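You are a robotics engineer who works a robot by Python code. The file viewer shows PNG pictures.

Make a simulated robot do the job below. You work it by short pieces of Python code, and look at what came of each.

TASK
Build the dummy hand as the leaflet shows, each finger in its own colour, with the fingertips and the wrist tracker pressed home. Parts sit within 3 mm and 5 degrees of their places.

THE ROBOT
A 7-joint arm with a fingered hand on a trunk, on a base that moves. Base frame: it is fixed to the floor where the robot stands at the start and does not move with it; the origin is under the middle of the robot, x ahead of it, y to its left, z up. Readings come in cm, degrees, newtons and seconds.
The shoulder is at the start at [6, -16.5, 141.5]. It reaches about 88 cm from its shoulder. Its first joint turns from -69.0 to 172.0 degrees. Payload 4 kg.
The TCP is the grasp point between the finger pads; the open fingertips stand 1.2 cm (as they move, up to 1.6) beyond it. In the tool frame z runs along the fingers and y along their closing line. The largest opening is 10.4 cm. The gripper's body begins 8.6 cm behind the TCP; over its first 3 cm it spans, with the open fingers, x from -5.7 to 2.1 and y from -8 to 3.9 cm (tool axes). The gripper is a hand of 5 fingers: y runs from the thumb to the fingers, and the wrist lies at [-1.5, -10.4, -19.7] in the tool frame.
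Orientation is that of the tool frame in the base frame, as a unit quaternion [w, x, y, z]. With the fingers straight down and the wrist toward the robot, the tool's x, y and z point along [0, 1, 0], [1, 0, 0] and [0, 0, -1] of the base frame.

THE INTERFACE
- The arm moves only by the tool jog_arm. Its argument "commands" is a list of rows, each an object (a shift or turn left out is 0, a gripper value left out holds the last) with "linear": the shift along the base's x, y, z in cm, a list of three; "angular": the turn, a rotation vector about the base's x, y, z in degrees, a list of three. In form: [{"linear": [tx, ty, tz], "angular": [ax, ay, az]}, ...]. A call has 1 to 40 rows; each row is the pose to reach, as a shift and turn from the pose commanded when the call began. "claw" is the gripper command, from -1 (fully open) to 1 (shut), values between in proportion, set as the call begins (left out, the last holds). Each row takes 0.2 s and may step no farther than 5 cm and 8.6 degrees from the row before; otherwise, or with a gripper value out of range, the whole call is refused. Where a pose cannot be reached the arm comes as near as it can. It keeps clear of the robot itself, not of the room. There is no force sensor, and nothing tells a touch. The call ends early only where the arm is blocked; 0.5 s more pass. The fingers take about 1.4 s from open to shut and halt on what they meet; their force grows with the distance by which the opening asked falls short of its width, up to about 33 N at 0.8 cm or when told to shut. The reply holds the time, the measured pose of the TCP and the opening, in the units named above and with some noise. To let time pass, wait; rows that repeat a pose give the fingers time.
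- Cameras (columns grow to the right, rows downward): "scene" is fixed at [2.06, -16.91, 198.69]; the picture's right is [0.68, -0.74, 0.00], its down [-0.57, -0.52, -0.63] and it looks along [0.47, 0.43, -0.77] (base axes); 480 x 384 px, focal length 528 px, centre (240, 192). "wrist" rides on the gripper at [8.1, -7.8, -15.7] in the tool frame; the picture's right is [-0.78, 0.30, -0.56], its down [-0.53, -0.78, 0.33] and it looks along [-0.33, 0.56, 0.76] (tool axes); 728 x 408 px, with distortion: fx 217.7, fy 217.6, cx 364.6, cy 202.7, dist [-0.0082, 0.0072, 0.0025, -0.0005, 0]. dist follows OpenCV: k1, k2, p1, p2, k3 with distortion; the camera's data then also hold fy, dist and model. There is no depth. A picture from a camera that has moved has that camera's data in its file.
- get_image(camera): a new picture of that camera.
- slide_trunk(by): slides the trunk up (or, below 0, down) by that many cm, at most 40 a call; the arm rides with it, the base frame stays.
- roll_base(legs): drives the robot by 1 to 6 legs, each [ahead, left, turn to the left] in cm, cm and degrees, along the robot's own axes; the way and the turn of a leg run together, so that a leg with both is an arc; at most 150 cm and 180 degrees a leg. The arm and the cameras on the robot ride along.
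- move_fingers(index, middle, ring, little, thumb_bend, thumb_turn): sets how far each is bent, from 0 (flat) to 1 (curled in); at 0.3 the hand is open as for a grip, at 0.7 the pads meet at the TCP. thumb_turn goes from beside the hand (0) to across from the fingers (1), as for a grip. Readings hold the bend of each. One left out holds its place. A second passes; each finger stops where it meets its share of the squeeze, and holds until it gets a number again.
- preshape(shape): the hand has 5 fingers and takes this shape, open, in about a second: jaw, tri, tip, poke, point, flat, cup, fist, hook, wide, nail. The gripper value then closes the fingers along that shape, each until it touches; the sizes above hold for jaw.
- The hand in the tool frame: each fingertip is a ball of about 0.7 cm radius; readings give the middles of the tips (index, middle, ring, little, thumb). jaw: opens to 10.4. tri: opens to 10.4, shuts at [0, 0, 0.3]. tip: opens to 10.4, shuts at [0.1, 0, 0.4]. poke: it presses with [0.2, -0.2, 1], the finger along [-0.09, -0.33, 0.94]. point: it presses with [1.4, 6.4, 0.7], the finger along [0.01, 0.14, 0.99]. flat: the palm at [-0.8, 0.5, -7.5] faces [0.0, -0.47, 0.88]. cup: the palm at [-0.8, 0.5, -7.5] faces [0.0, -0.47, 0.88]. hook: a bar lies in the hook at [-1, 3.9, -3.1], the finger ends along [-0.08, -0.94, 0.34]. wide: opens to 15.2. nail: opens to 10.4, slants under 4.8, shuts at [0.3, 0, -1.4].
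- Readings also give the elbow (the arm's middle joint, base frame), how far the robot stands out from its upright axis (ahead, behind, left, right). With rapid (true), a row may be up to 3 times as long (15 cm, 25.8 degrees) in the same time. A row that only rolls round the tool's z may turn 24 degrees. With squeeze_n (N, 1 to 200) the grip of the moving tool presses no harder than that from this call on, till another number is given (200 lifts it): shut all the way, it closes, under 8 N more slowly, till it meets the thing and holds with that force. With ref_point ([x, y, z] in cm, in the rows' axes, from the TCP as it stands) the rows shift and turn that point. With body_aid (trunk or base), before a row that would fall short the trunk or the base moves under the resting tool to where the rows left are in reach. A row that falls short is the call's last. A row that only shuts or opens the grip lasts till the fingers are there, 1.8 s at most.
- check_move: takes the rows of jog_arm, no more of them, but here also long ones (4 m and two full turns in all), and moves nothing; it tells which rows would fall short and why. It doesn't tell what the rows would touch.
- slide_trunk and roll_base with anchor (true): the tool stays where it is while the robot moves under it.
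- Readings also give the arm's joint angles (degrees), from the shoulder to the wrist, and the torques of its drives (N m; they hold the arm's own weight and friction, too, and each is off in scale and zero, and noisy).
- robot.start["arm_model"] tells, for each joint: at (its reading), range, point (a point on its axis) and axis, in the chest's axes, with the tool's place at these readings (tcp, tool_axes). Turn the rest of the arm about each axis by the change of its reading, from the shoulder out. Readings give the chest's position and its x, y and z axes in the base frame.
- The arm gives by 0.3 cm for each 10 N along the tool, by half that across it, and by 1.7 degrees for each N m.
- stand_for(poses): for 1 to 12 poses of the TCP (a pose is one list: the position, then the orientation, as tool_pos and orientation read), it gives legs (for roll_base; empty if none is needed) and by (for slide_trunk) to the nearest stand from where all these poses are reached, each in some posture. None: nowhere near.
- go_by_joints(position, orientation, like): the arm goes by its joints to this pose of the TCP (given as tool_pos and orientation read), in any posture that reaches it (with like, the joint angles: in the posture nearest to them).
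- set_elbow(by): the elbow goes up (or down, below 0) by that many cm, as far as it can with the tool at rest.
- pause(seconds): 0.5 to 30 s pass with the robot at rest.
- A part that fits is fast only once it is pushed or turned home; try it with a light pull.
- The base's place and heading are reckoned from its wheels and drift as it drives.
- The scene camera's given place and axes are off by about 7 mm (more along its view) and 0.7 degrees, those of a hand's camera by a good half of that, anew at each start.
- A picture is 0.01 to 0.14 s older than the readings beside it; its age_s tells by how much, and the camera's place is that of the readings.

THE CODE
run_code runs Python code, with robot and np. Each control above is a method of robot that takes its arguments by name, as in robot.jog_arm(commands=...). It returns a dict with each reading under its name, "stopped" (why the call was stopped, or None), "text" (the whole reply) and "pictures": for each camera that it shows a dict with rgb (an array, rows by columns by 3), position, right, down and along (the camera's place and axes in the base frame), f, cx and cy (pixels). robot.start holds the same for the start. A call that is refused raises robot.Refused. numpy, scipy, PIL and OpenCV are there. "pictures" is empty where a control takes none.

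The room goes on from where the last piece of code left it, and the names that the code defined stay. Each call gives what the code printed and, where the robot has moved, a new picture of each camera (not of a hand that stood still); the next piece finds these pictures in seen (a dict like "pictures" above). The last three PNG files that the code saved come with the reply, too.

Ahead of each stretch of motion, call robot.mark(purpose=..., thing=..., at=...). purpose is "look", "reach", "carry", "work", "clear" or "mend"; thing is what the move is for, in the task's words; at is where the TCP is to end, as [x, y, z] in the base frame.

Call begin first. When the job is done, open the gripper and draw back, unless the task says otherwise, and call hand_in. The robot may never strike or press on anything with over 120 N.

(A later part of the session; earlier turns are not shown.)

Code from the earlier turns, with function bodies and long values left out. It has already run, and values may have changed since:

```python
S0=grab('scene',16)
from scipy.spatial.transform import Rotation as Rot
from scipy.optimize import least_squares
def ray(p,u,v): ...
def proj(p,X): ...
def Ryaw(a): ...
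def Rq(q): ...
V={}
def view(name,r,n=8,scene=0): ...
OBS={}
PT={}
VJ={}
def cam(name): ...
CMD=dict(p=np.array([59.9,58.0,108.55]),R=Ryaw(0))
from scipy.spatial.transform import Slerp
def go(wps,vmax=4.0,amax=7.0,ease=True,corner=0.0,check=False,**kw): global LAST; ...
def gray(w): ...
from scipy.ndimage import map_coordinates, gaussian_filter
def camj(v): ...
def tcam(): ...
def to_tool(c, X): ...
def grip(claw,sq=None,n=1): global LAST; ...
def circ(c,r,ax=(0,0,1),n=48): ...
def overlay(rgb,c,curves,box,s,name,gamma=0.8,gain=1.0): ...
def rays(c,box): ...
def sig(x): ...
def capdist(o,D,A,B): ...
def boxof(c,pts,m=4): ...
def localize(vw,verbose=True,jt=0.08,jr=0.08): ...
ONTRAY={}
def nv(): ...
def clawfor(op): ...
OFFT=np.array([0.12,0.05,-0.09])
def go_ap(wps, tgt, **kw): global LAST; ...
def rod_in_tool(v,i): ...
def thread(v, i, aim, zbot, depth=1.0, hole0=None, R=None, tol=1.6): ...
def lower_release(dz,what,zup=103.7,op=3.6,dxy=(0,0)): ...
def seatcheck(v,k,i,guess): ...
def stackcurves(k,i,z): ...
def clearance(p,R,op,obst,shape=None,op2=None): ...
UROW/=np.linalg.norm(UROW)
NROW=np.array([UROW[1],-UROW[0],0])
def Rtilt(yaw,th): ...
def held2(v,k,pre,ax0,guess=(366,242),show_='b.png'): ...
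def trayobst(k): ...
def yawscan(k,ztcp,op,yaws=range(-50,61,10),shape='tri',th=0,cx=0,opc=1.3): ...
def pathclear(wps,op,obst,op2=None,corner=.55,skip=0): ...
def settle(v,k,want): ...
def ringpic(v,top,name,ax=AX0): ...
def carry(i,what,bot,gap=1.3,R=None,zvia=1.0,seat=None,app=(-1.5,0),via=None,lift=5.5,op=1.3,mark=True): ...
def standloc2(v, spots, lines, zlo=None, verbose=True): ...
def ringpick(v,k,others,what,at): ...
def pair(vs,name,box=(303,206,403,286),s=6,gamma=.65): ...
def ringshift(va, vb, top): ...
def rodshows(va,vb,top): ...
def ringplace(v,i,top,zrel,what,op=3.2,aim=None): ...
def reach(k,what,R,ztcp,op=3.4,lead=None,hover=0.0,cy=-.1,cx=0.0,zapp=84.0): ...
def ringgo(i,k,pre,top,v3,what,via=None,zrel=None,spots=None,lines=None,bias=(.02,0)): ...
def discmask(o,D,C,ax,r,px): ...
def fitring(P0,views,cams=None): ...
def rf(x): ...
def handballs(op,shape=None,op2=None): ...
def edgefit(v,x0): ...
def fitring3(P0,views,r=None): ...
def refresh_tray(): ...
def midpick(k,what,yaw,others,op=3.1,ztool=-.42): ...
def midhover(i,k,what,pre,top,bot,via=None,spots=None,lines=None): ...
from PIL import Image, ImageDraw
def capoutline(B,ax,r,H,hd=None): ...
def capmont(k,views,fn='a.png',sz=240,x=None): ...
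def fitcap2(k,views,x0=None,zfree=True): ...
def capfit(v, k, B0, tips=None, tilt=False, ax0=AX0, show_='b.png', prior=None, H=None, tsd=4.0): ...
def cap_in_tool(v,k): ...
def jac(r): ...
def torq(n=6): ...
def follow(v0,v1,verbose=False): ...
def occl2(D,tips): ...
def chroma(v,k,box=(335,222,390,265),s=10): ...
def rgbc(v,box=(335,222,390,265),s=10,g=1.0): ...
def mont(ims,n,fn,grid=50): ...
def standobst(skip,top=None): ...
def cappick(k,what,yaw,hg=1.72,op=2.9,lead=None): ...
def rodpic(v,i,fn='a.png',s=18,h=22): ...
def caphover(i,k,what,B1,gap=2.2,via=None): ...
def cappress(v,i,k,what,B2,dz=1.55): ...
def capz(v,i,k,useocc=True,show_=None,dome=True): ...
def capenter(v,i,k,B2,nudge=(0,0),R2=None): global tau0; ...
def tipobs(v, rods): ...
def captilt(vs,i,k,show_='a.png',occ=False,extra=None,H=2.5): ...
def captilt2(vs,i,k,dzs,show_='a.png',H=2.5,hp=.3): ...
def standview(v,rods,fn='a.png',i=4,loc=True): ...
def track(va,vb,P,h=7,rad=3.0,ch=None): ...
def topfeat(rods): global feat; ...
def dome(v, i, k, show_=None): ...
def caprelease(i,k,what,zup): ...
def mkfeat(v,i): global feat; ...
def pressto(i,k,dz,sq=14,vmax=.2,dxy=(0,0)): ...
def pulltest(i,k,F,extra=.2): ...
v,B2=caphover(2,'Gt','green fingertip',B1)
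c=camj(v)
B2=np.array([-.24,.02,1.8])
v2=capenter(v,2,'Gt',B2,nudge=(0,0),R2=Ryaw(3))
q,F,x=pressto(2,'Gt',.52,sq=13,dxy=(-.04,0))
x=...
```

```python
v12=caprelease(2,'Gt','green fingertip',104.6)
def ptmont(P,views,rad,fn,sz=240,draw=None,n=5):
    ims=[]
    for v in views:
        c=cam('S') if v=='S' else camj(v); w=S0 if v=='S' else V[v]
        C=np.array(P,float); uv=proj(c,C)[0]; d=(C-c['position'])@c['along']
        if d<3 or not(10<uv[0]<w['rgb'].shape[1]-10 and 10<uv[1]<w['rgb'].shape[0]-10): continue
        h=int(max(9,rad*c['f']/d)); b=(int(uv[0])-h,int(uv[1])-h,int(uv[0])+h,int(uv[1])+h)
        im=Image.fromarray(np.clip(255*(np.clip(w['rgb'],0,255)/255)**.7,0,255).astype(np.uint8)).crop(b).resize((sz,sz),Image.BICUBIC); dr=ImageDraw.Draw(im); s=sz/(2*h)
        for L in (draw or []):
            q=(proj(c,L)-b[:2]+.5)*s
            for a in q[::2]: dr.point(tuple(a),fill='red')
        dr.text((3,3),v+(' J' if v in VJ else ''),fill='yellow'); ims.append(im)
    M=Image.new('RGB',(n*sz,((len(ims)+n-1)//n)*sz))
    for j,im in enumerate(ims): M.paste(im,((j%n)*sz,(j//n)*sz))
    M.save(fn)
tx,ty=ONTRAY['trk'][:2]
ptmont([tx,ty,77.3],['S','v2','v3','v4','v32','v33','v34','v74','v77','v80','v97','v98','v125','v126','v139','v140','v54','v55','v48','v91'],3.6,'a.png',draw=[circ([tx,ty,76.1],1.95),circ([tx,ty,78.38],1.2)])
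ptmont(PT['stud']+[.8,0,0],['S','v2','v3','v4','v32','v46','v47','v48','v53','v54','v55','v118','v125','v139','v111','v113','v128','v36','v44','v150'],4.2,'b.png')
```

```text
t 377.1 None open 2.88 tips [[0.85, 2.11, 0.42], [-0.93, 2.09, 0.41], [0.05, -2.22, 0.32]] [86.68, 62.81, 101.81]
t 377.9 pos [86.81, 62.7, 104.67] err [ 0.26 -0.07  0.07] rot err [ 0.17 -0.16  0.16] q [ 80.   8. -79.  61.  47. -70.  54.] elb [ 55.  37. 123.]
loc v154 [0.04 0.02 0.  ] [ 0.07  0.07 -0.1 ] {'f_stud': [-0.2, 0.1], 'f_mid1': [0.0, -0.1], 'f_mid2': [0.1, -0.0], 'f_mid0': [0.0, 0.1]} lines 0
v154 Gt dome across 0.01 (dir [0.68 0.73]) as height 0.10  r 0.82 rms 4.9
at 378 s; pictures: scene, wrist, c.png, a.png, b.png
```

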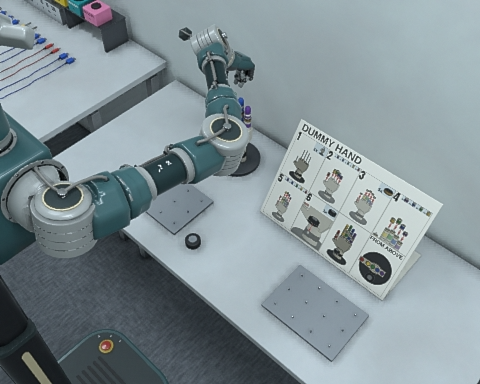

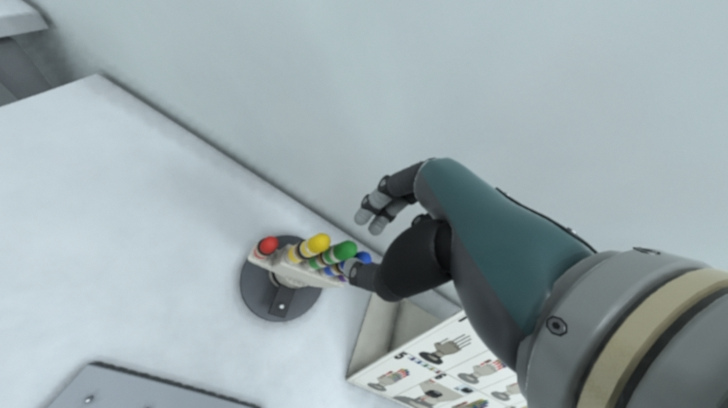

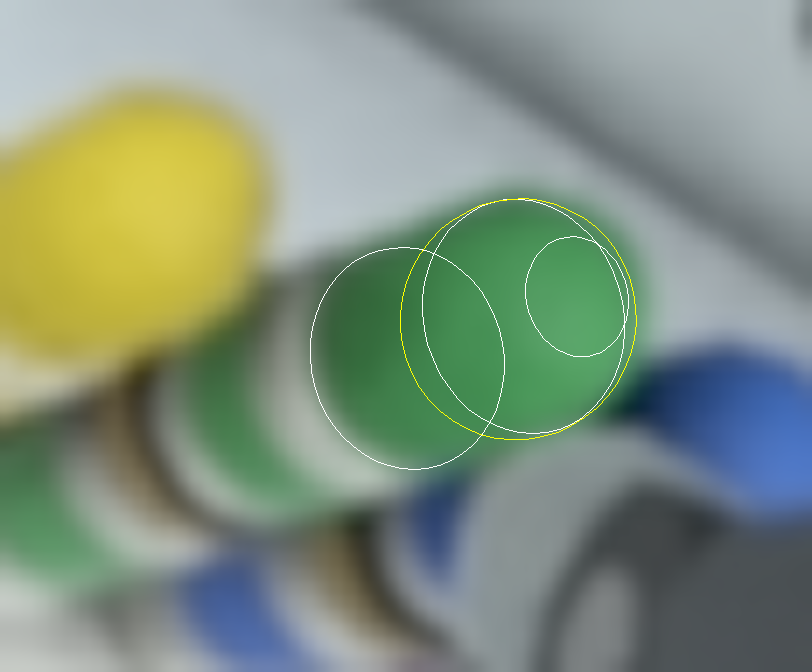

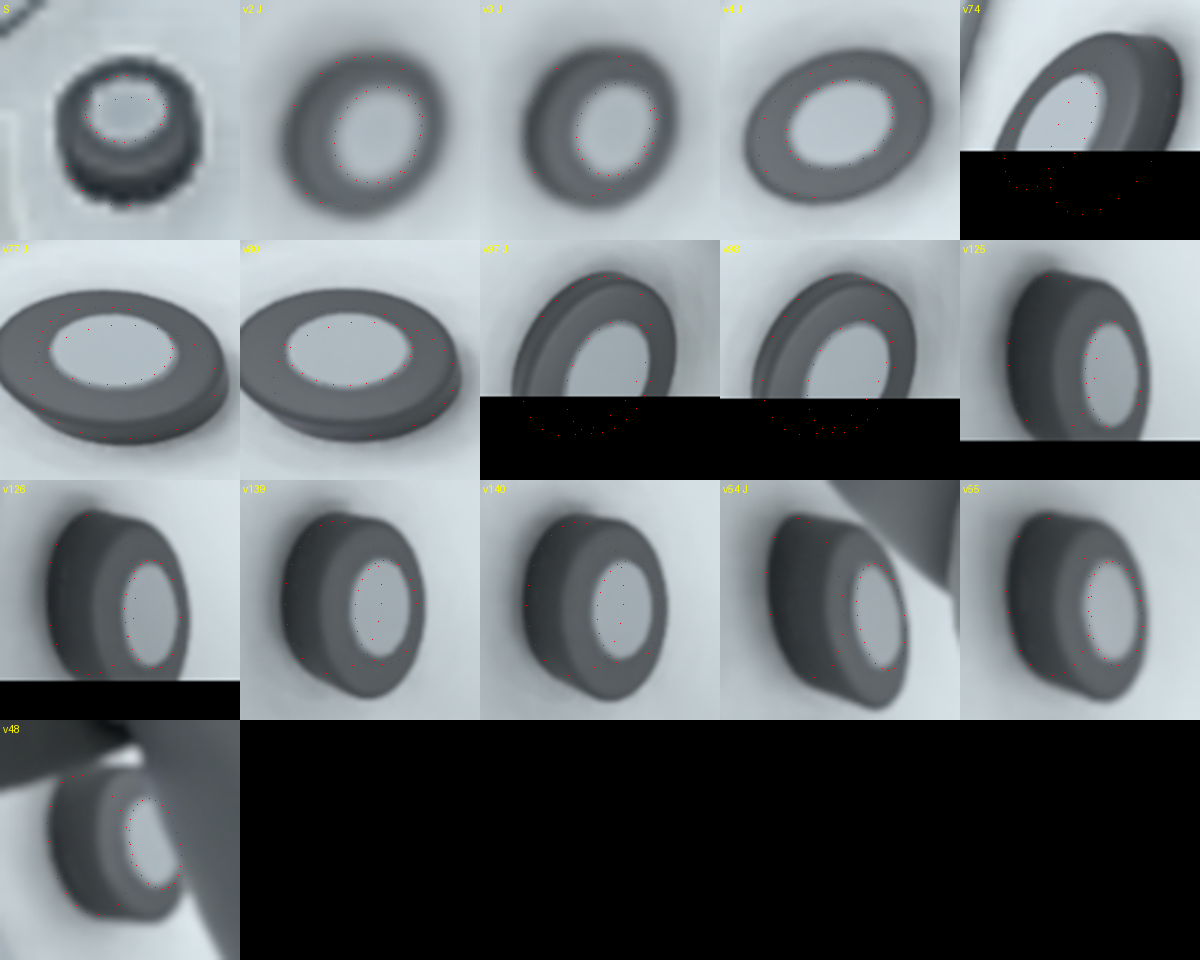

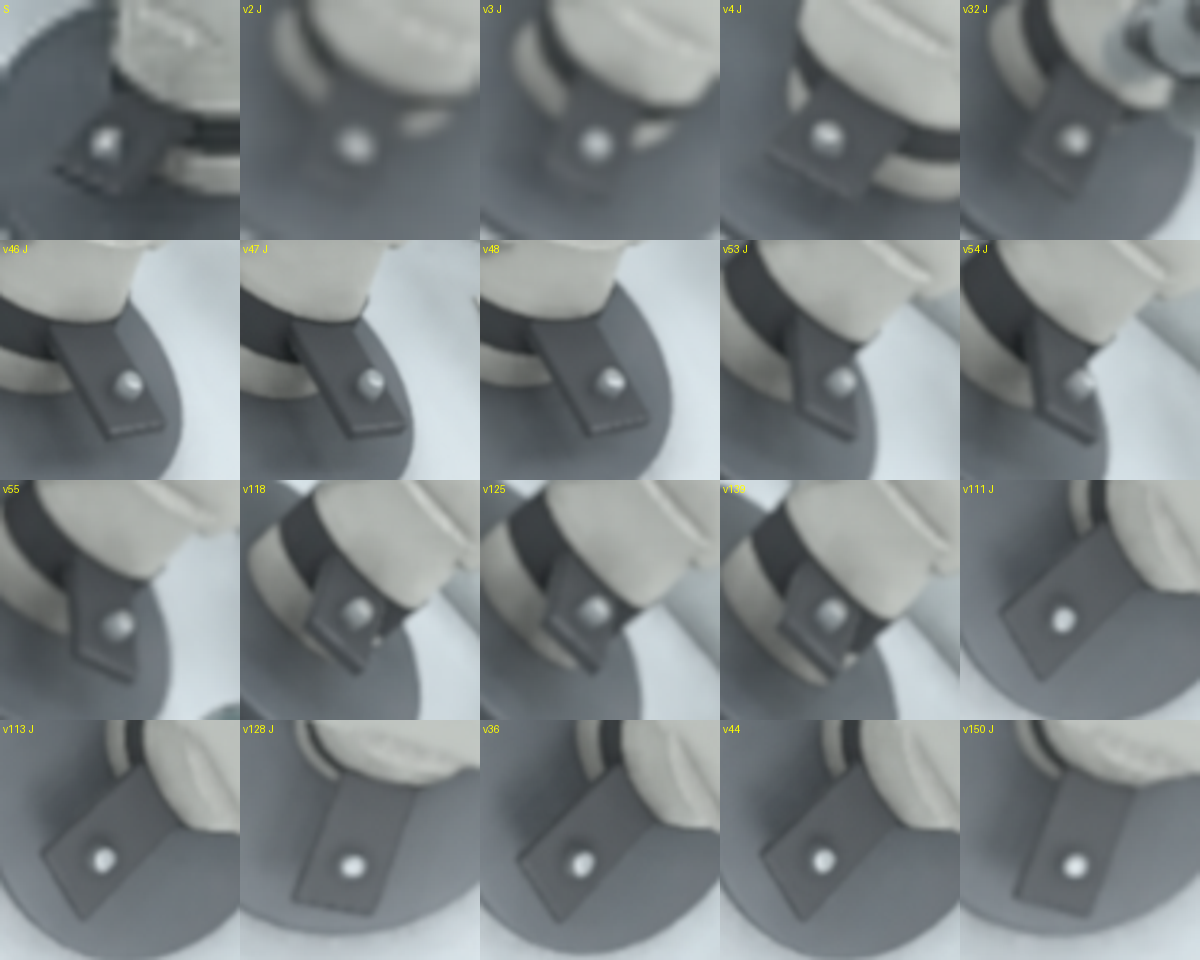

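```python
def revmask(o,D,base,ax,prof,px):
    m=np.full(D.shape[:2],-9.); ca=D@ax
    for h,rr in prof:
        C=base+ax*h; t=((C-o)@ax)/ca; q=o+D*t[...,None]-C; dist=np.linalg.norm(q,axis=-1)
        qn=q/np.maximum(dist,1e-6)[...,None]; k=np.abs(ca)/np.sqrt(ca**2+((D*qn).sum(-1))**2)
        m=np.maximum(m,(rr-dist)*k)
    return sig(m/(0.3*px))
def trkprof(r,h1,H,rt=1.25): return [(h,r) for h in np.linspace(0,h1,7)]+[(H,rt)]
TV=['v3','v4','v77','v80','v97','v125','v139','v140','v54','v55','v74']
data=[]
for q in TV:
    c=camj(q); w=V[q]; b=boxof(c,np.r_[circ([tx,ty,76.1],2.4),circ([tx,ty,78.4],2.4)],2); b=(max(b[0],0),max(b[1],0),min(b[2],728),min(b[3],408))
    data.append((gray(w)[b[1]:b[3],b[0]:b[2]],c,rays(c,b)))
def f(y):
    x=y; res=[]
    for j,(img,c,D) in enumerate(data):
        B=np.array([x[0],x[1],x[2]])+x[7+3*j:10+3*j]-1; px=np.linalg.norm(B-c['position'])/c['f']; az=np.array([0,0,1.])
        m=gaussian_filter(revmask(c['position'],D,B,az,trkprof(x[3],x[4],x[5]),px),1.3); d=gaussian_filter(revmask(c['position'],D,B,az,[(x[5],x[6])],px),1.3)
        tp=gaussian_filter(revmask(c['position'],D,B,az,[(x[4],x[3])],px),1.8)
        h,w_=m.shape; U,Vv=np.meshgrid(np.linspace(-1,1,w_),np.linspace(-1,1,h)); A=np.stack([m,d,tp,(1-m)*U,(1-m)*Vv,1-m,gaussian_filter(m,4)*(1-m)],-1).reshape(-1,7)
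        res.append((A@np.linalg.lstsq(A,img.ravel(),rcond=None)[0]-img.ravel())/40)
    res.append((x[7:]-1)/.08)
    return np.concatenate(res)
s=least_squares(f,np.r_[tx,ty,76.1,2.15,1.7,2.28,1.2,np.ones(3*len(TV))],x_scale=.05,max_nfev=12); TK=s.x[:7]; print(TK,np.round(s.x[7:].reshape(-1,3)-1,2))
ptmont([tx,ty,77.3],['v4','v77','v139','v55'],3.4,'a.png',sz=500,n=2,draw=[circ([*TK[:2],TK[2]],TK[3]),circ([*TK[:2],TK[2]+TK[4]],TK[3]),circ([*TK[:2],TK[2]+TK[5]],TK[6])]*1)
print(PT['stud'],UROW,NROW)
def zoom(q,P,rad,sz=560,g=.6):
    c=camj(q); uv=proj(c,P)[0]; d=(P-c['position'])@c['along']; h=int(rad*c['f']/d); b=(int(uv[0])-h,int(uv[1])-h,int(uv[0])+h,int(uv[1])+h); print(q,b,sz/(2*h))
    return Image.fromarray(np.clip(255*(np.clip(V[q]['rgb'],0,255)/255)**g,0,255).astype(np.uint8)).crop(b).resize((sz,sz),Image.BICUBIC),b,sz/(2*h)
Z={q:zoom(q,PT['stud'],2.8) for q in('v47','v118','v113','v128')}
mont([z[0] for z in Z.values()],2,'b.png',0)
```

```text
[55.43 48.13 75.87  2.16  1.93  2.26  1.14] [[ 0.02  0.   -0.01]
 [ 0.02  0.03 -0.01]
 [ 0.04 -0.   -0.03]
 [-0.07  0.06  0.1 ]
 [ 0.09 -0.03 -0.16]
 [-0.02 -0.06  0.05]
 [ 0.06  0.02 -0.09]
 [ 0.05  0.03 -0.09]
 [-0.06  0.11  0.16]
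 [-0.01 -0.07 -0.01]
 [-0.12 -0.08  0.1 ]]
[81.65 60.64 81.62] [-0.15  0.99  0.  ] [0.99 0.15 0.  ]
v47 (307, 51, 371, 115) 8.75
v118 (396, 96, 442, 142) 12.173913043478262
v113 (283, 317, 333, 367) 11.2
v128 (235, 278, 277, 320) 13.333333333333334
at 378 s; pictures: a.png, b.png
```

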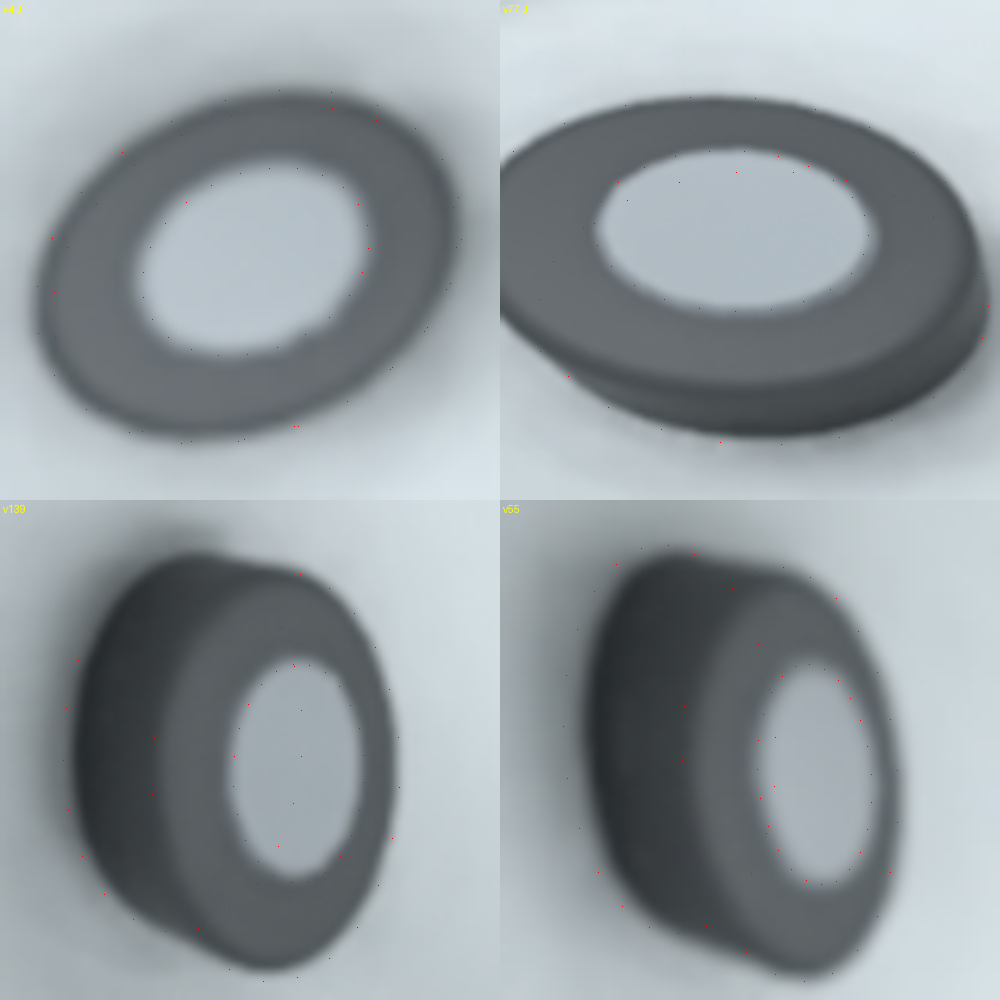

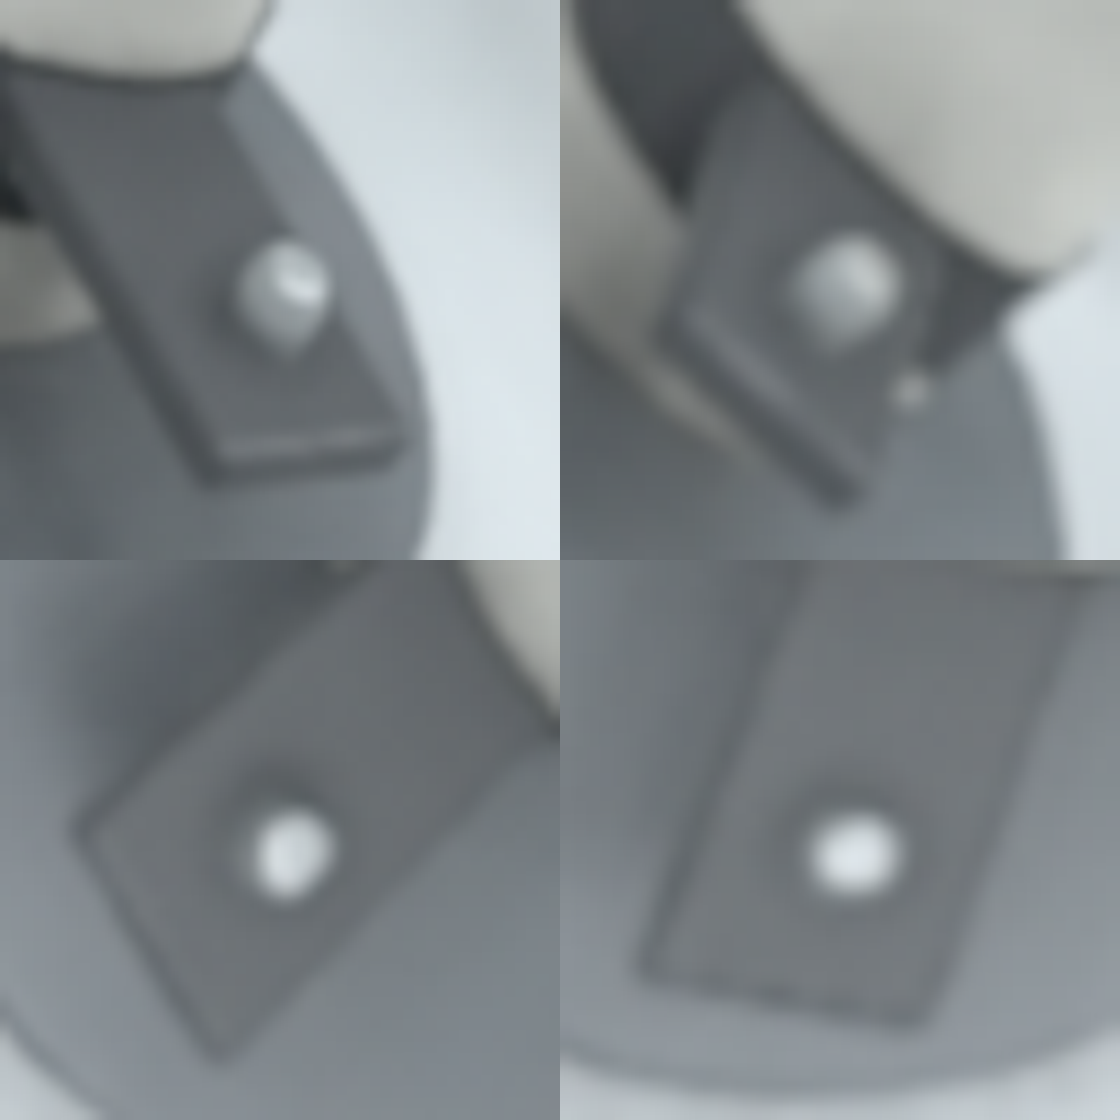

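```python
def tri2(obs):
    A=np.zeros((3,3)); b=np.zeros(3); L=[]
    for q,(u,w_) in obs.items():
        _,bx,sc=Z[q]; o,d=ray(camj(q),bx[0]+u/sc-.5,bx[1]+w_/sc-.5); d=d/np.linalg.norm(d); M=np.eye(3)-np.outer(d,d); A+=M; b+=M@o; L.append((M,o))
    P=np.linalg.solve(A,b); return P,[round(float(np.linalg.norm(M@(P-o))),2) for M,o in L]
cL=tri2({'v47':(222,457),'v118':(117,318),'v113':(80,270),'v128':(83,408)}); cR=tri2({'v47':(402,432),'v118':(300,485),'v113':(222,498),'v128':(365,462)})
ap=tri2({'v47':(305,268),'v118':(305,268),'v113':(300,292),'v128':(298,293)}); bs=tri2({'v47':(278,312),'v118':(275,305),'v113':(282,300),'v128':(290,298)})
print(cL,cR,ap,bs,sep='\n')
print(Rtilt(98.2,-25).round(2))
S_=PT['stud']; PC=PT['t2']*[1,1,0]; print('stud in dummy frame',(S_-PC)@UROW,(S_-PC)@NROW)
def W(u,n,z): return PC+UROW*u+NROW*n+[0,0,z]
Lines=[np.array([W(u,n,z) for u in np.linspace(-6.2,3.8,30)]) for n,z in((-1.4,91.3),(-1.4,85.0))]+[circ(W(-1.2,0,z),r_) for z,r_ in((81.0,2.5),(83.5,2.5))]
for q,bx,fn in(('v118',(340,0,560,170),'a.png'),('v113',(265,230,435,385),'b.png')):
    overlay(V[q]['rgb'],camj(q),[(L,'red') for L in Lines],bx,5,fn)
```

```text
(array([80.2 , 61.75, 80.9 ]), [0.05, 0.01, 0.04, 0.06])
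(array([80.58, 59.22, 80.94]), [0.01, 0.06, 0.02, 0.04])
(array([81.64, 60.65, 81.89]), [0.07, 0.05, 0.03, 0.02])
(array([81.62, 60.59, 81.38]), [0.06, 0.04, 0.07, 0.04])
[[-0.9  -0.14  0.42]
 [-0.13  0.99  0.06]
 [-0.42  0.   -0.91]]
stud in dummy frame -1.195346755473313 -5.241577059992088
at 378 s; pictures: a.png, b.png
```

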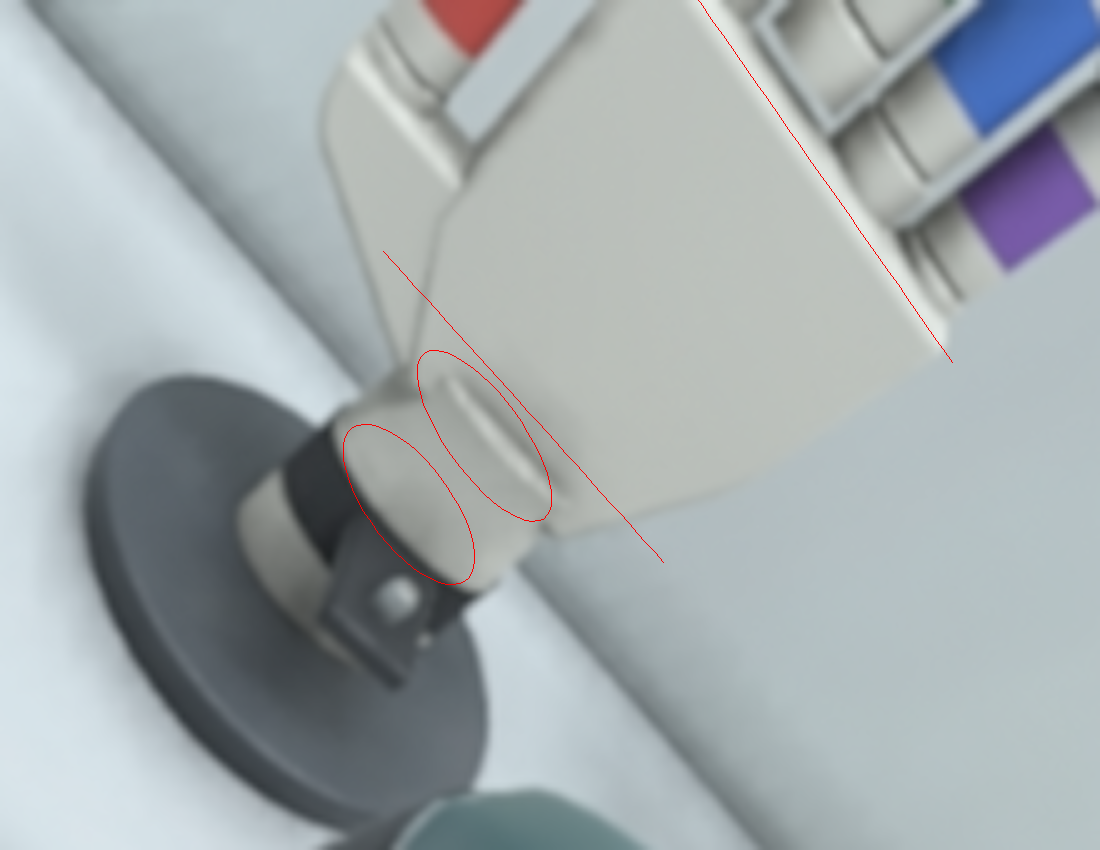

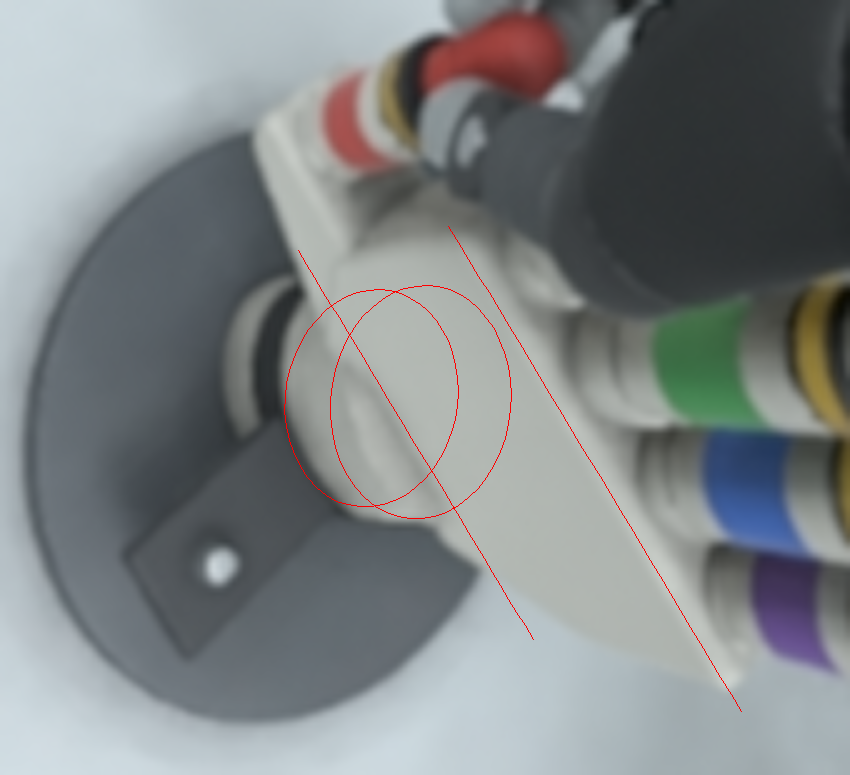

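```python
STUD=np.array([81.64,60.64,81.85]); ZPL=80.97; ZT=76.05
def bigballs(op):
    B=[handballs(op,'tri')]
    B.append(np.array([(x,y,z,1.5) for x in(-4.3,-1.5,.9) for y in(-6.5,-3,0,2.4) for z in(-10,-12)]+[(-1.5,-7.5,-15,4.6),(-1.5,-10.4,-19.7,5.5),(8.1,-7.8,-15.7,2.6)]))
    return np.concatenate(B)
def dummyclear(p,R,op):
    B=bigballs(op); C=B[:,:3]@R.T+p; u=(C-PC)@UROW; n=(C-PC)@NROW; z=C[:,2]
    def box(u0,u1,n0,n1,z0,z1): return np.sqrt(np.maximum(np.maximum(u0-u,u-u1),0)**2+np.maximum(np.maximum(n0-n,n-n1),0)**2+np.maximum(np.maximum(z0-z,z-z1),0)**2)
    ds={'palm':box(-6.2,7,-1.5,1.5,83.5,91.5),'fingers':box(-6,3.6,-1.1,1.1,91,102.4),'wrist':np.hypot(np.maximum(np.hypot(u+1.2,n)-2.65,0),np.maximum(z-84.3,0)),'plate':box(-2.5,.1,-6.55,-2,80.5,ZPL),'table':z-ZT}
    return {k:round(float((d-B[:,3]).min()),2) for k,d in ds.items()}
for yaw in(82,90,98.2,106):
    for th in(-15,-20,-25,-30):
        R=Rtilt(yaw,th); p=np.array([*STUD[:2],ZPL+1.23-.3])-R@[0,0,.37]
        print(yaw,th,dummyclear(p,R,4.3),'open',min(dummyclear(p,R,6.0).values()))
for yaw,th in((90,-22),(98.2,-22)):
    R=Rtilt(yaw,th); pk=np.array([*TK[:2],ZT+1.23])-R@[0,0,.37]; ps=np.array([*STUD[:2],ZPL+1.23])-R@[0,0,.37]
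    print(yaw,pk,ps,robot.stand_for(poses=[list(pk)+list(Rot.from_matrix(R).as_quat()[[3,0,1,2]]),list(ps)+list(Rot.from_matrix(R).as_quat()[[3,0,1,2]])])['text'])
    Rm=Slerp([0,1],Rot.from_matrix([CMD['R'],R]))(.15).as_matrix()
    wps=[(np.array([79,60,104.3]),Rm),(pk+[0,0,6],R),(pk,None),(pk+[0,0,7],None),(ps+[-4,-.6,3.5],None),(ps+[0,0,3],None),(ps-[0,0,1.2],None)]
    rows=[dict(linear=(np.array(p)-CMD['p']).tolist(),angular=np.degrees(Rot.from_matrix((R if Rr is None else Rr)@CMD['R'].T).as_rotvec()).tolist()) for p,Rr in wps]
    print(robot.check_move(commands=rows)['text'])
```

```text
82 -15 {'palm': -0.22, 'fingers': 0.48, 'wrist': 1.03, 'plate': 0.93, 'table': 4.87} open -0.22
82 -20 {'palm': 0.31, 'fingers': 1.31, 'wrist': 1.05, 'plate': 0.98, 'table': 4.8} open 0.31
82 -25 {'palm': 0.86, 'fingers': 2.08, 'wrist': 1.08, 'plate': 0.98, 'table': 4.73} open 0.86
82 -30 {'palm': 1.42, 'fingers': 2.64, 'wrist': 1.11, 'plate': 0.98, 'table': 4.66} open 1.42
90 -15 {'palm': 0.0, 'fingers': 0.63, 'wrist': 1.44, 'plate': 1.06, 'table': 4.87} open 0.0
90 -20 {'palm': 0.55, 'fingers': 1.49, 'wrist': 1.46, 'plate': 1.03, 'table': 4.8} open 0.55
90 -25 {'palm': 1.12, 'fingers': 2.33, 'wrist': 1.49, 'plate': 1.01, 'table': 4.73} open 1.12
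90 -30 {'palm': 1.69, 'fingers': 2.88, 'wrist': 1.52, 'plate': 0.98, 'table': 4.66} open 1.69
98.2 -15 {'palm': 0.29, 'fingers': 0.83, 'wrist': 1.86, 'plate': 0.98, 'table': 4.87} open 0.29
98.2 -20 {'palm': 0.83, 'fingers': 1.69, 'wrist': 1.88, 'plate': 0.95, 'table': 4.8} open 0.83
98.2 -25 {'palm': 1.37, 'fingers': 2.56, 'wrist': 1.9, 'plate': 0.93, 'table': 4.73} open 1.37
98.2 -30 {'palm': 1.93, 'fingers': 3.16, 'wrist': 1.93, 'plate': 0.91, 'table': 4.66} open 1.74
106 -15 {'palm': 0.27, 'fingers': 0.79, 'wrist': 1.84, 'plate': 0.85, 'table': 4.87} open 0.27
106 -20 {'palm': 0.79, 'fingers': 1.7, 'wrist': 2.14, 'plate': 0.83, 'table': 4.8} open 0.79
106 -25 {'palm': 1.33, 'fingers': 2.63, 'wrist': 2.2, 'plate': 0.8, 'table': 4.73} open 1.33
106 -30 {'palm': 1.88, 'fingers': 3.25, 'wrist': 2.21, 'plate': 0.79, 'table': 4.66} open 1.6
90 [55.29 48.13 77.62] [81.5  60.64 82.54] legs: [[7.5, 0.0, 0.0]]
by: -10.0
every row is in reach
fingertips at the last pose, as now bent (base frame): [[80.9, 62.8, 80.6], [82.6, 62.7, 81.3], [81.9, 59.9, 87.3], [82.7, 59.8, 88.4], [81.7, 58.4, 81.0]]
98.2 [55.3  48.11 77.62] [81.5  60.62 82.54] legs: [[7.5, 0.0, 0.0]]
by: -10.0
every row is in reach
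fingertips at the last pose, as now bent (base frame): [[80.6, 62.7, 80.6], [82.3, 62.8, 81.3], [82.0, 60.0, 87.3], [82.8, 60.0, 88.4], [82.0, 58.5, 81.0]]
at 378 s; pictures: scene, wrist
```

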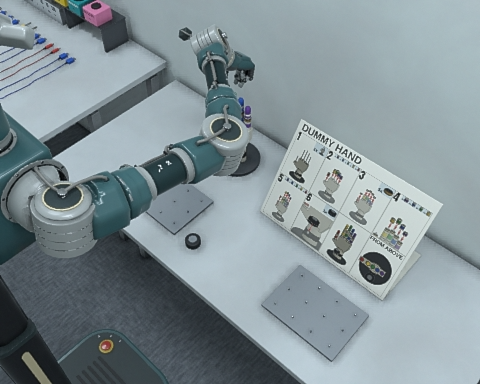

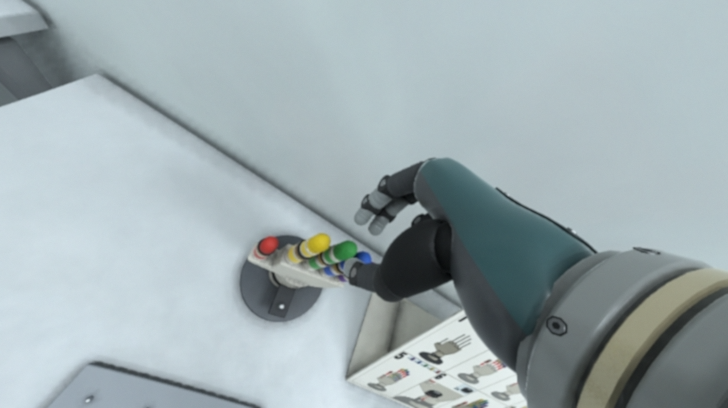

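```python
RK=Rtilt(95,-21); pk=np.array([*TK[:2],ZT+1.28])-RK@[0,-.03,.37]-OFFT
Rm=Slerp([0,1],Rot.from_matrix([CMD['R'],RK]))(.13).as_matrix()
wps=[(np.array([79.5,60.5,104.4]),Rm),(pk+[0,0,6.5],RK),(pk+[0,0,2.4],None)]
print(pathclear(wps,5.9,standobst(-1)),pathclear(wps,5.9,trayobst('trk')),clearance(pk,RK,5.9,trayobst('trk')),pk)
c=go(wps+[(pk,None)],corner=.55,check=True); assert 'every row is in reach' in c['text']
robot.mark(purpose='reach',thing='wrist tracker',at=pk.round(1).tolist())
r=go_ap(wps,pk,claw=clawfor(5.9),squeeze_n=200); v=nv(); view(v,r,n=8); print(r['fingertips'],r['joint torques'])
c=cam(v); overlay(V[v]['rgb'],c,[(circ([*TK[:2],ZT],2.14),'red'),(circ([*TK[:2],77.85],2.14),'red'),(circ([*TK[:2],78.13],1.14),'red')],(300,180,440,310),7,'a.png')
```

```text
(0.95, 'cap2', [0.9, 3.6, 0.4], [82.8, 61.6, 104.5]) (4.39, 'd03', [-0.9, 3.6, 0.4], [55.2, 48.1, 80.2]) (3.43, 'd03', [-0.9, 4.2, -0.8]) [55.18 48.1  77.77]
every row is in reach
fingertips at the last pose, as now bent (base frame): [[54.4, 50.2, 77.0], [56.1, 50.3, 77.7], [55.7, 47.4, 83.8], [56.6, 47.4, 84.8], [55.6, 45.9, 77.4]]
t 382.4 pos [55.2, 48.1, 77.76] err [ 0.02  0.   -0.01] rot err [ 0.07 -0.11 -0.32] q [  61.   51. -114.  107.   40.  -13.  -18.] elb [ 42.  14. 116.]
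[[0.96, 3.64, 0.42], [-0.89, 3.6, 0.44], [-2.49, -0.74, -5.57], [-3.76, -0.8, -6.21], [-0.06, -3.71, 0.36]] [15.89, 2.98, 6.06, 1.92, 0.08, 0.63, 0.04]
at 382 s; pictures: scene, wrist, a.png
```

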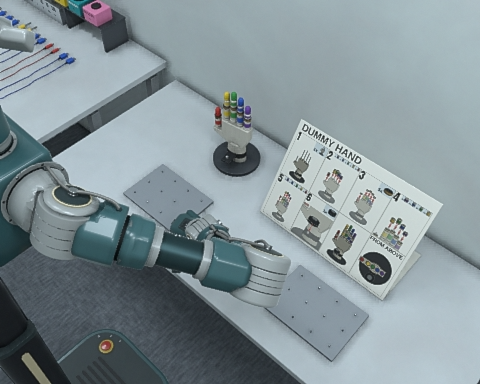

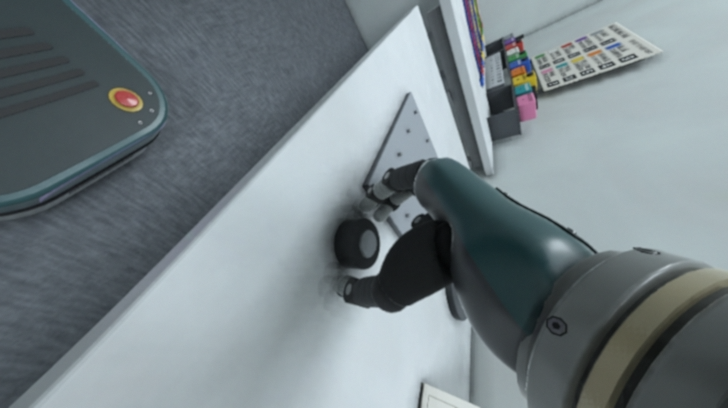

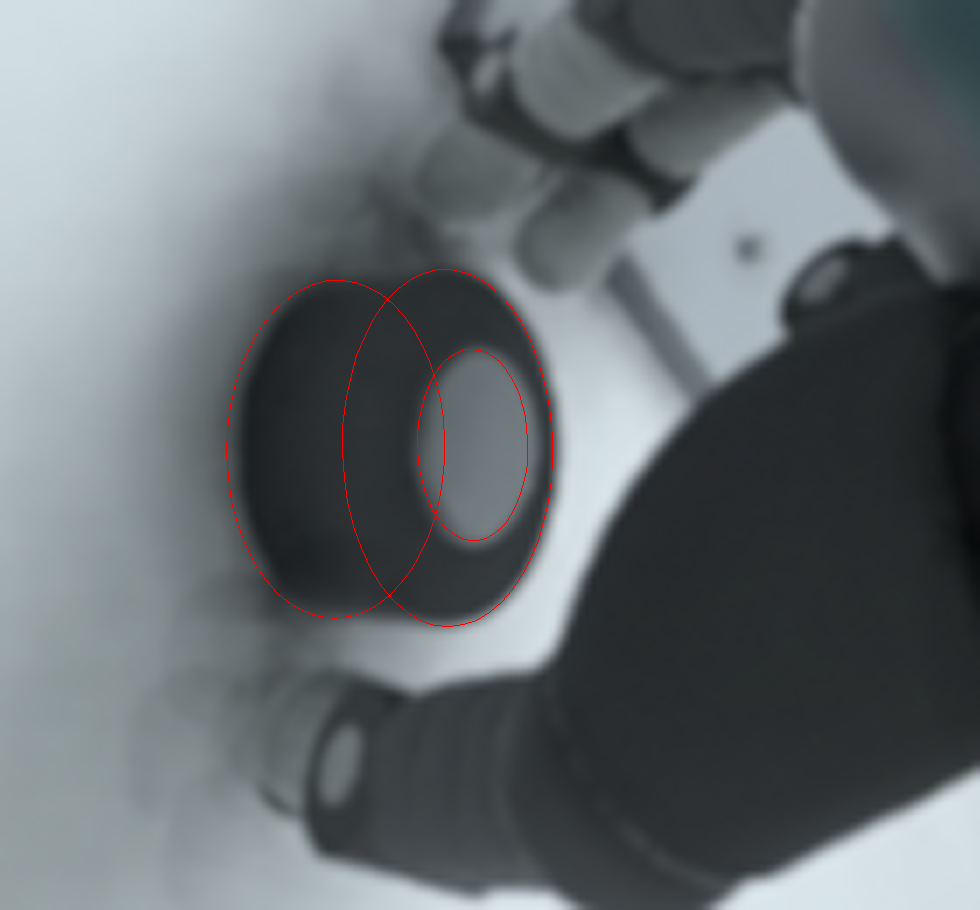

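```python
UPK=RK.T@[0,0,1.]
def trkfit(v,P0,tilt=False,show_='a.png',up=None):
    # P0: centre of the grey disc in the tool frame; its height along 'up' is held
    up=UPK if up is None else up; w=V[v]; t=tcam(); e2=np.array([0,1.,0]); e1=np.cross(e2,up); e1/=np.linalg.norm(e1); P0=np.array(P0,float)
    b=boxof(t,circ(P0,1.6,up),1); D=rays(t,b); img=gray(w)[b[1]:b[3],b[0]:b[2]]; o=t['position']; px=np.linalg.norm(P0-o)/t['f']
    ok=revmask(o,D,P0,up,[(0,1.62)],px)>.5
    def pose(x):
        ax=up+e1*x[2]+e2*x[3]; return P0+e1*x[0]+e2*x[1],ax/np.linalg.norm(ax)
    def f(y):
        x=y-1; P,ax=pose(x); d=gaussian_filter(revmask(o,D,P,ax,[(0,1.14+x[4])],px),1.3+x[5])
        h,w_=d.shape; U,Vv=np.meshgrid(np.linspace(-1,1,w_),np.linspace(-1,1,h)); A=np.stack([d,d*U,d*Vv,1-d],-1)[ok]
        return np.r_[A@np.linalg.lstsq(A,img[ok],rcond=None)[0]-img[ok],x[2:4]*(10 if tilt else 1e4)]
    s=least_squares(f,np.ones(6),x_scale=.03,diff_step=1e-3); x=s.x-1; P,ax=pose(x)
    print(v,'disc',P.round(3),'tilt',np.degrees(x[2:4]).round(1),'r %.2f'%(1.14+x[4]),'base',(P-ax*2.08).round(2),'rms %.1f'%np.sqrt(np.mean(s.fun**2)))
    if show_: overlay(w['rgb'],t,[(circ(P,1.14,ax),'red'),(circ(P-ax*.28,2.14,ax),'red'),(circ(P-ax*2.0,2.12,ax),'red')],(305,195,425,300),8,show_)
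    return P,ax
Pd=to_tool(cam(v),np.array([*TK[:2],78.15]))[0]; print(Pd,UPK)
P1,_=trkfit(v,Pd,show_=None); trkfit(v,P1,True,None)
r=grip(1,15,3); del ONTRAY['trk']; v2=nv(); view(v2,r,n=8); print(r['fingertips'],to_tool(cam(v2),np.array([*TK[:2],78.15]))[0])
trkfit(v2,P1,True,None); P2,_=trkfit(v2,P1)
```

```text
[-0.26  0.02 -0.32] [-0.36  0.   -0.93]
v155 disc [-0.35  0.06 -0.29] tilt [ 0. -0.] r 1.18 base [0.39 0.06 1.65] rms 3.7
v155 disc [-0.36  0.05 -0.29] tilt [ 0.3 -2.9] r 1.16 base [0.4  0.15 1.65] rms 3.8
t 385.0 None open 3.37 tips [[0.97, 2.35, 0.4], [-0.88, 2.48, 0.38], [0.03, -2.61, 0.27]] [55.28, 48.13, 77.71]
[[0.97, 2.35, 0.4], [-0.88, 2.48, 0.38], [-2.51, -0.55, -6.62], [-3.7, -0.6, -7.12], [0.03, -2.61, 0.27]] [-0.25 -0.04 -0.29]
v156 disc [-0.35 -0.   -0.29] tilt [-2.   0.3] r 1.13 base [ 0.33 -0.02  1.67] rms 8.1
v156 disc [-0.36 -0.   -0.29] tilt [-0.  0.] r 1.14 base [ 0.39 -0.    1.65] rms 8.2
at 385 s; pictures: scene, wrist, a.png
```

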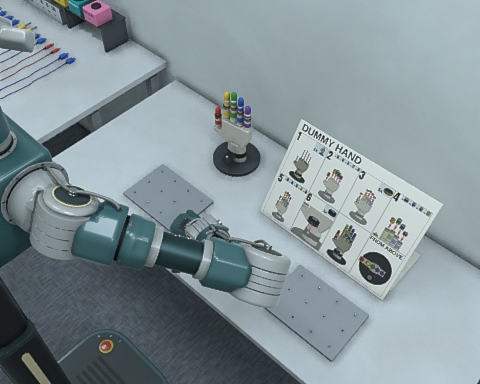

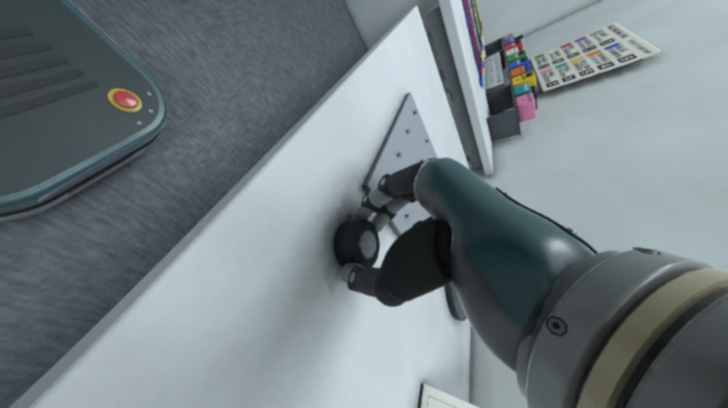

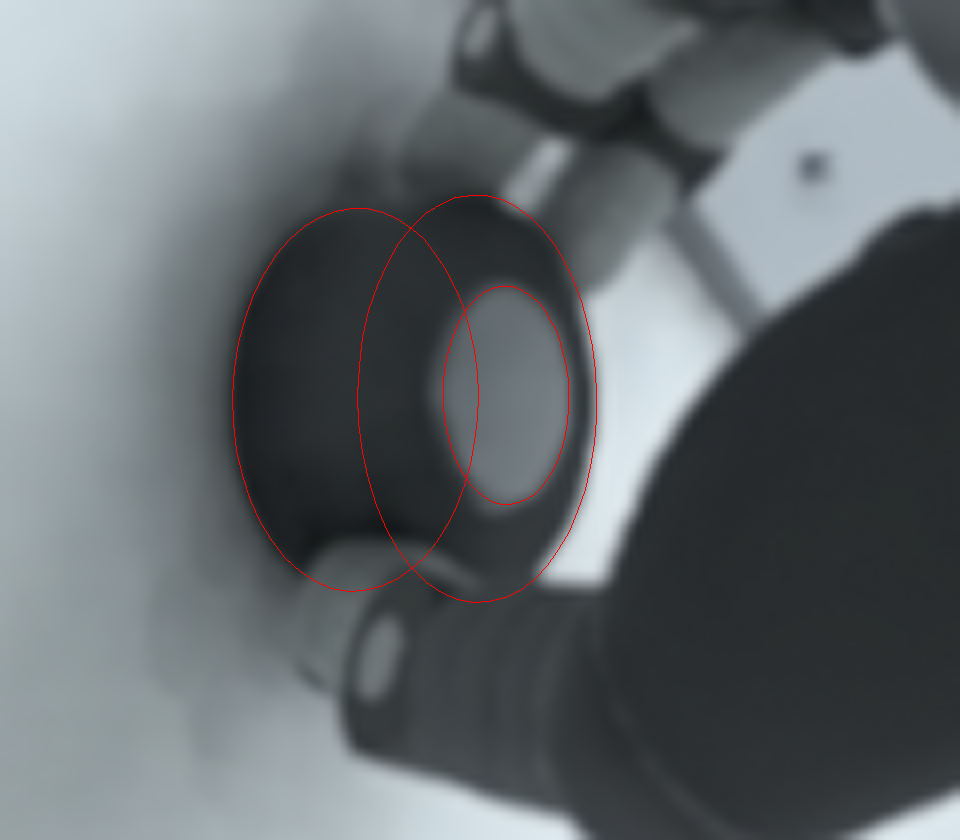

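```python
def trkfit(v,P0,tilt=False,show_='a.png',up=None):
    up=UPK if up is None else up; w=V[v]; t=tcam(); e2=np.array([0,1.,0]); e1=np.cross(e2,up); e1/=np.linalg.norm(e1); P0=np.array(P0,float)
    b=boxof(t,np.r_[circ(P0,2.3,up),circ(P0-up*2.1,2.3,up)],2); D=rays(t,b); g=gray(w)[b[1]:b[3],b[0]:b[2]]; o=t['position']; px=np.linalg.norm(P0-o)/t['f']
    tips=w['read']['fingertips']; th=np.array(tips[4]); ok=~((capdist(o,D,th,th+[.1,-.7,-1.8])<1.15)|(capdist(o,D,th+[.1,-.7,-1.8],th+[.3,-.6,-5])<1.4))
    ok&=revmask(o,D,P0-up*2.1,up,[(h,2.55) for h in(-.2,.5,1,1.5,2.2)],px)>.5
    ok&=~((capdist(o,D,np.array(tips[0]),np.array(tips[0])+[0,1,-1.2])<.9)|(capdist(o,D,np.array(tips[1]),np.array(tips[1])+[0,1,-1.2])<.85))
    def pose(x):
        ax=up+e1*x[2]+e2*x[3]; return P0+e1*x[0]+e2*x[1],ax/np.linalg.norm(ax)
    def f(y):
        x=y-1; P,ax=pose(x); d=gaussian_filter(revmask(o,D,P,ax,[(0,1.16)],px),1.3)
        m=gaussian_filter(revmask(o,D,P,ax,[(-2.05,1.98),(-1.9,2.08),(-1.4,2.08),(-.9,2.08),(-.35,2.08),(-.15,1.98)],px),1.3)
        h,w_=d.shape; U,Vv=np.meshgrid(np.linspace(-1,1,w_),np.linspace(-1,1,h)); n=1-m; A=np.stack([d,d*U,m,m*U,n,n*U,n*Vv,n*U*U,n*Vv*Vv,n*U*Vv],-1)[ok]
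        return np.r_[A@np.linalg.lstsq(A,g[ok],rcond=None)[0]-g[ok],x[2:4]*(10 if tilt else 1e5)]
    s=least_squares(f,np.ones(4),x_scale=.03,diff_step=1e-3); x=s.x-1; P,ax=pose(x)
    print(v,'disc',P.round(2),'tilt',np.degrees(x[2:4]).round(1),'base',(P-ax*2.05).round(2),'rms %.1f'%np.sqrt(np.mean(s.fun**2)))
    if show_: overlay(w['rgb'],t,[(circ(P,1.16,ax),'red'),(circ(P-ax*.3,2.08,ax),'red'),(circ(P-ax*1.92,2.08,ax),'red')],(305,195,425,300),8,show_)
    return P,ax
for q in(v,v2):
    trkfit(q,P1,False,None); trkfit(q,P1,True,'a.png')
mont([rgbc(q,box=(325,205,390,285),s=9,g=.6) for q in(v,v2)],2,'b.png',45)
```

```text
v155 disc [-0.28  0.02 -0.32] tilt [-0. -0.] base [0.46 0.02 1.6 ] rms 9.2
v155 disc [-0.25 -0.01 -0.33] tilt [-0.7 -1.3] base [0.46 0.03 1.59] rms 9.1
v156 disc [-0.27 -0.09 -0.32] tilt [-0.  0.] base [ 0.47 -0.09  1.59] rms 6.7
v156 disc [-0.28 -0.07 -0.32] tilt [-0.7  1.8] base [ 0.43 -0.13  1.6 ] rms 6.7
at 385 s; pictures: a.png, b.png
```

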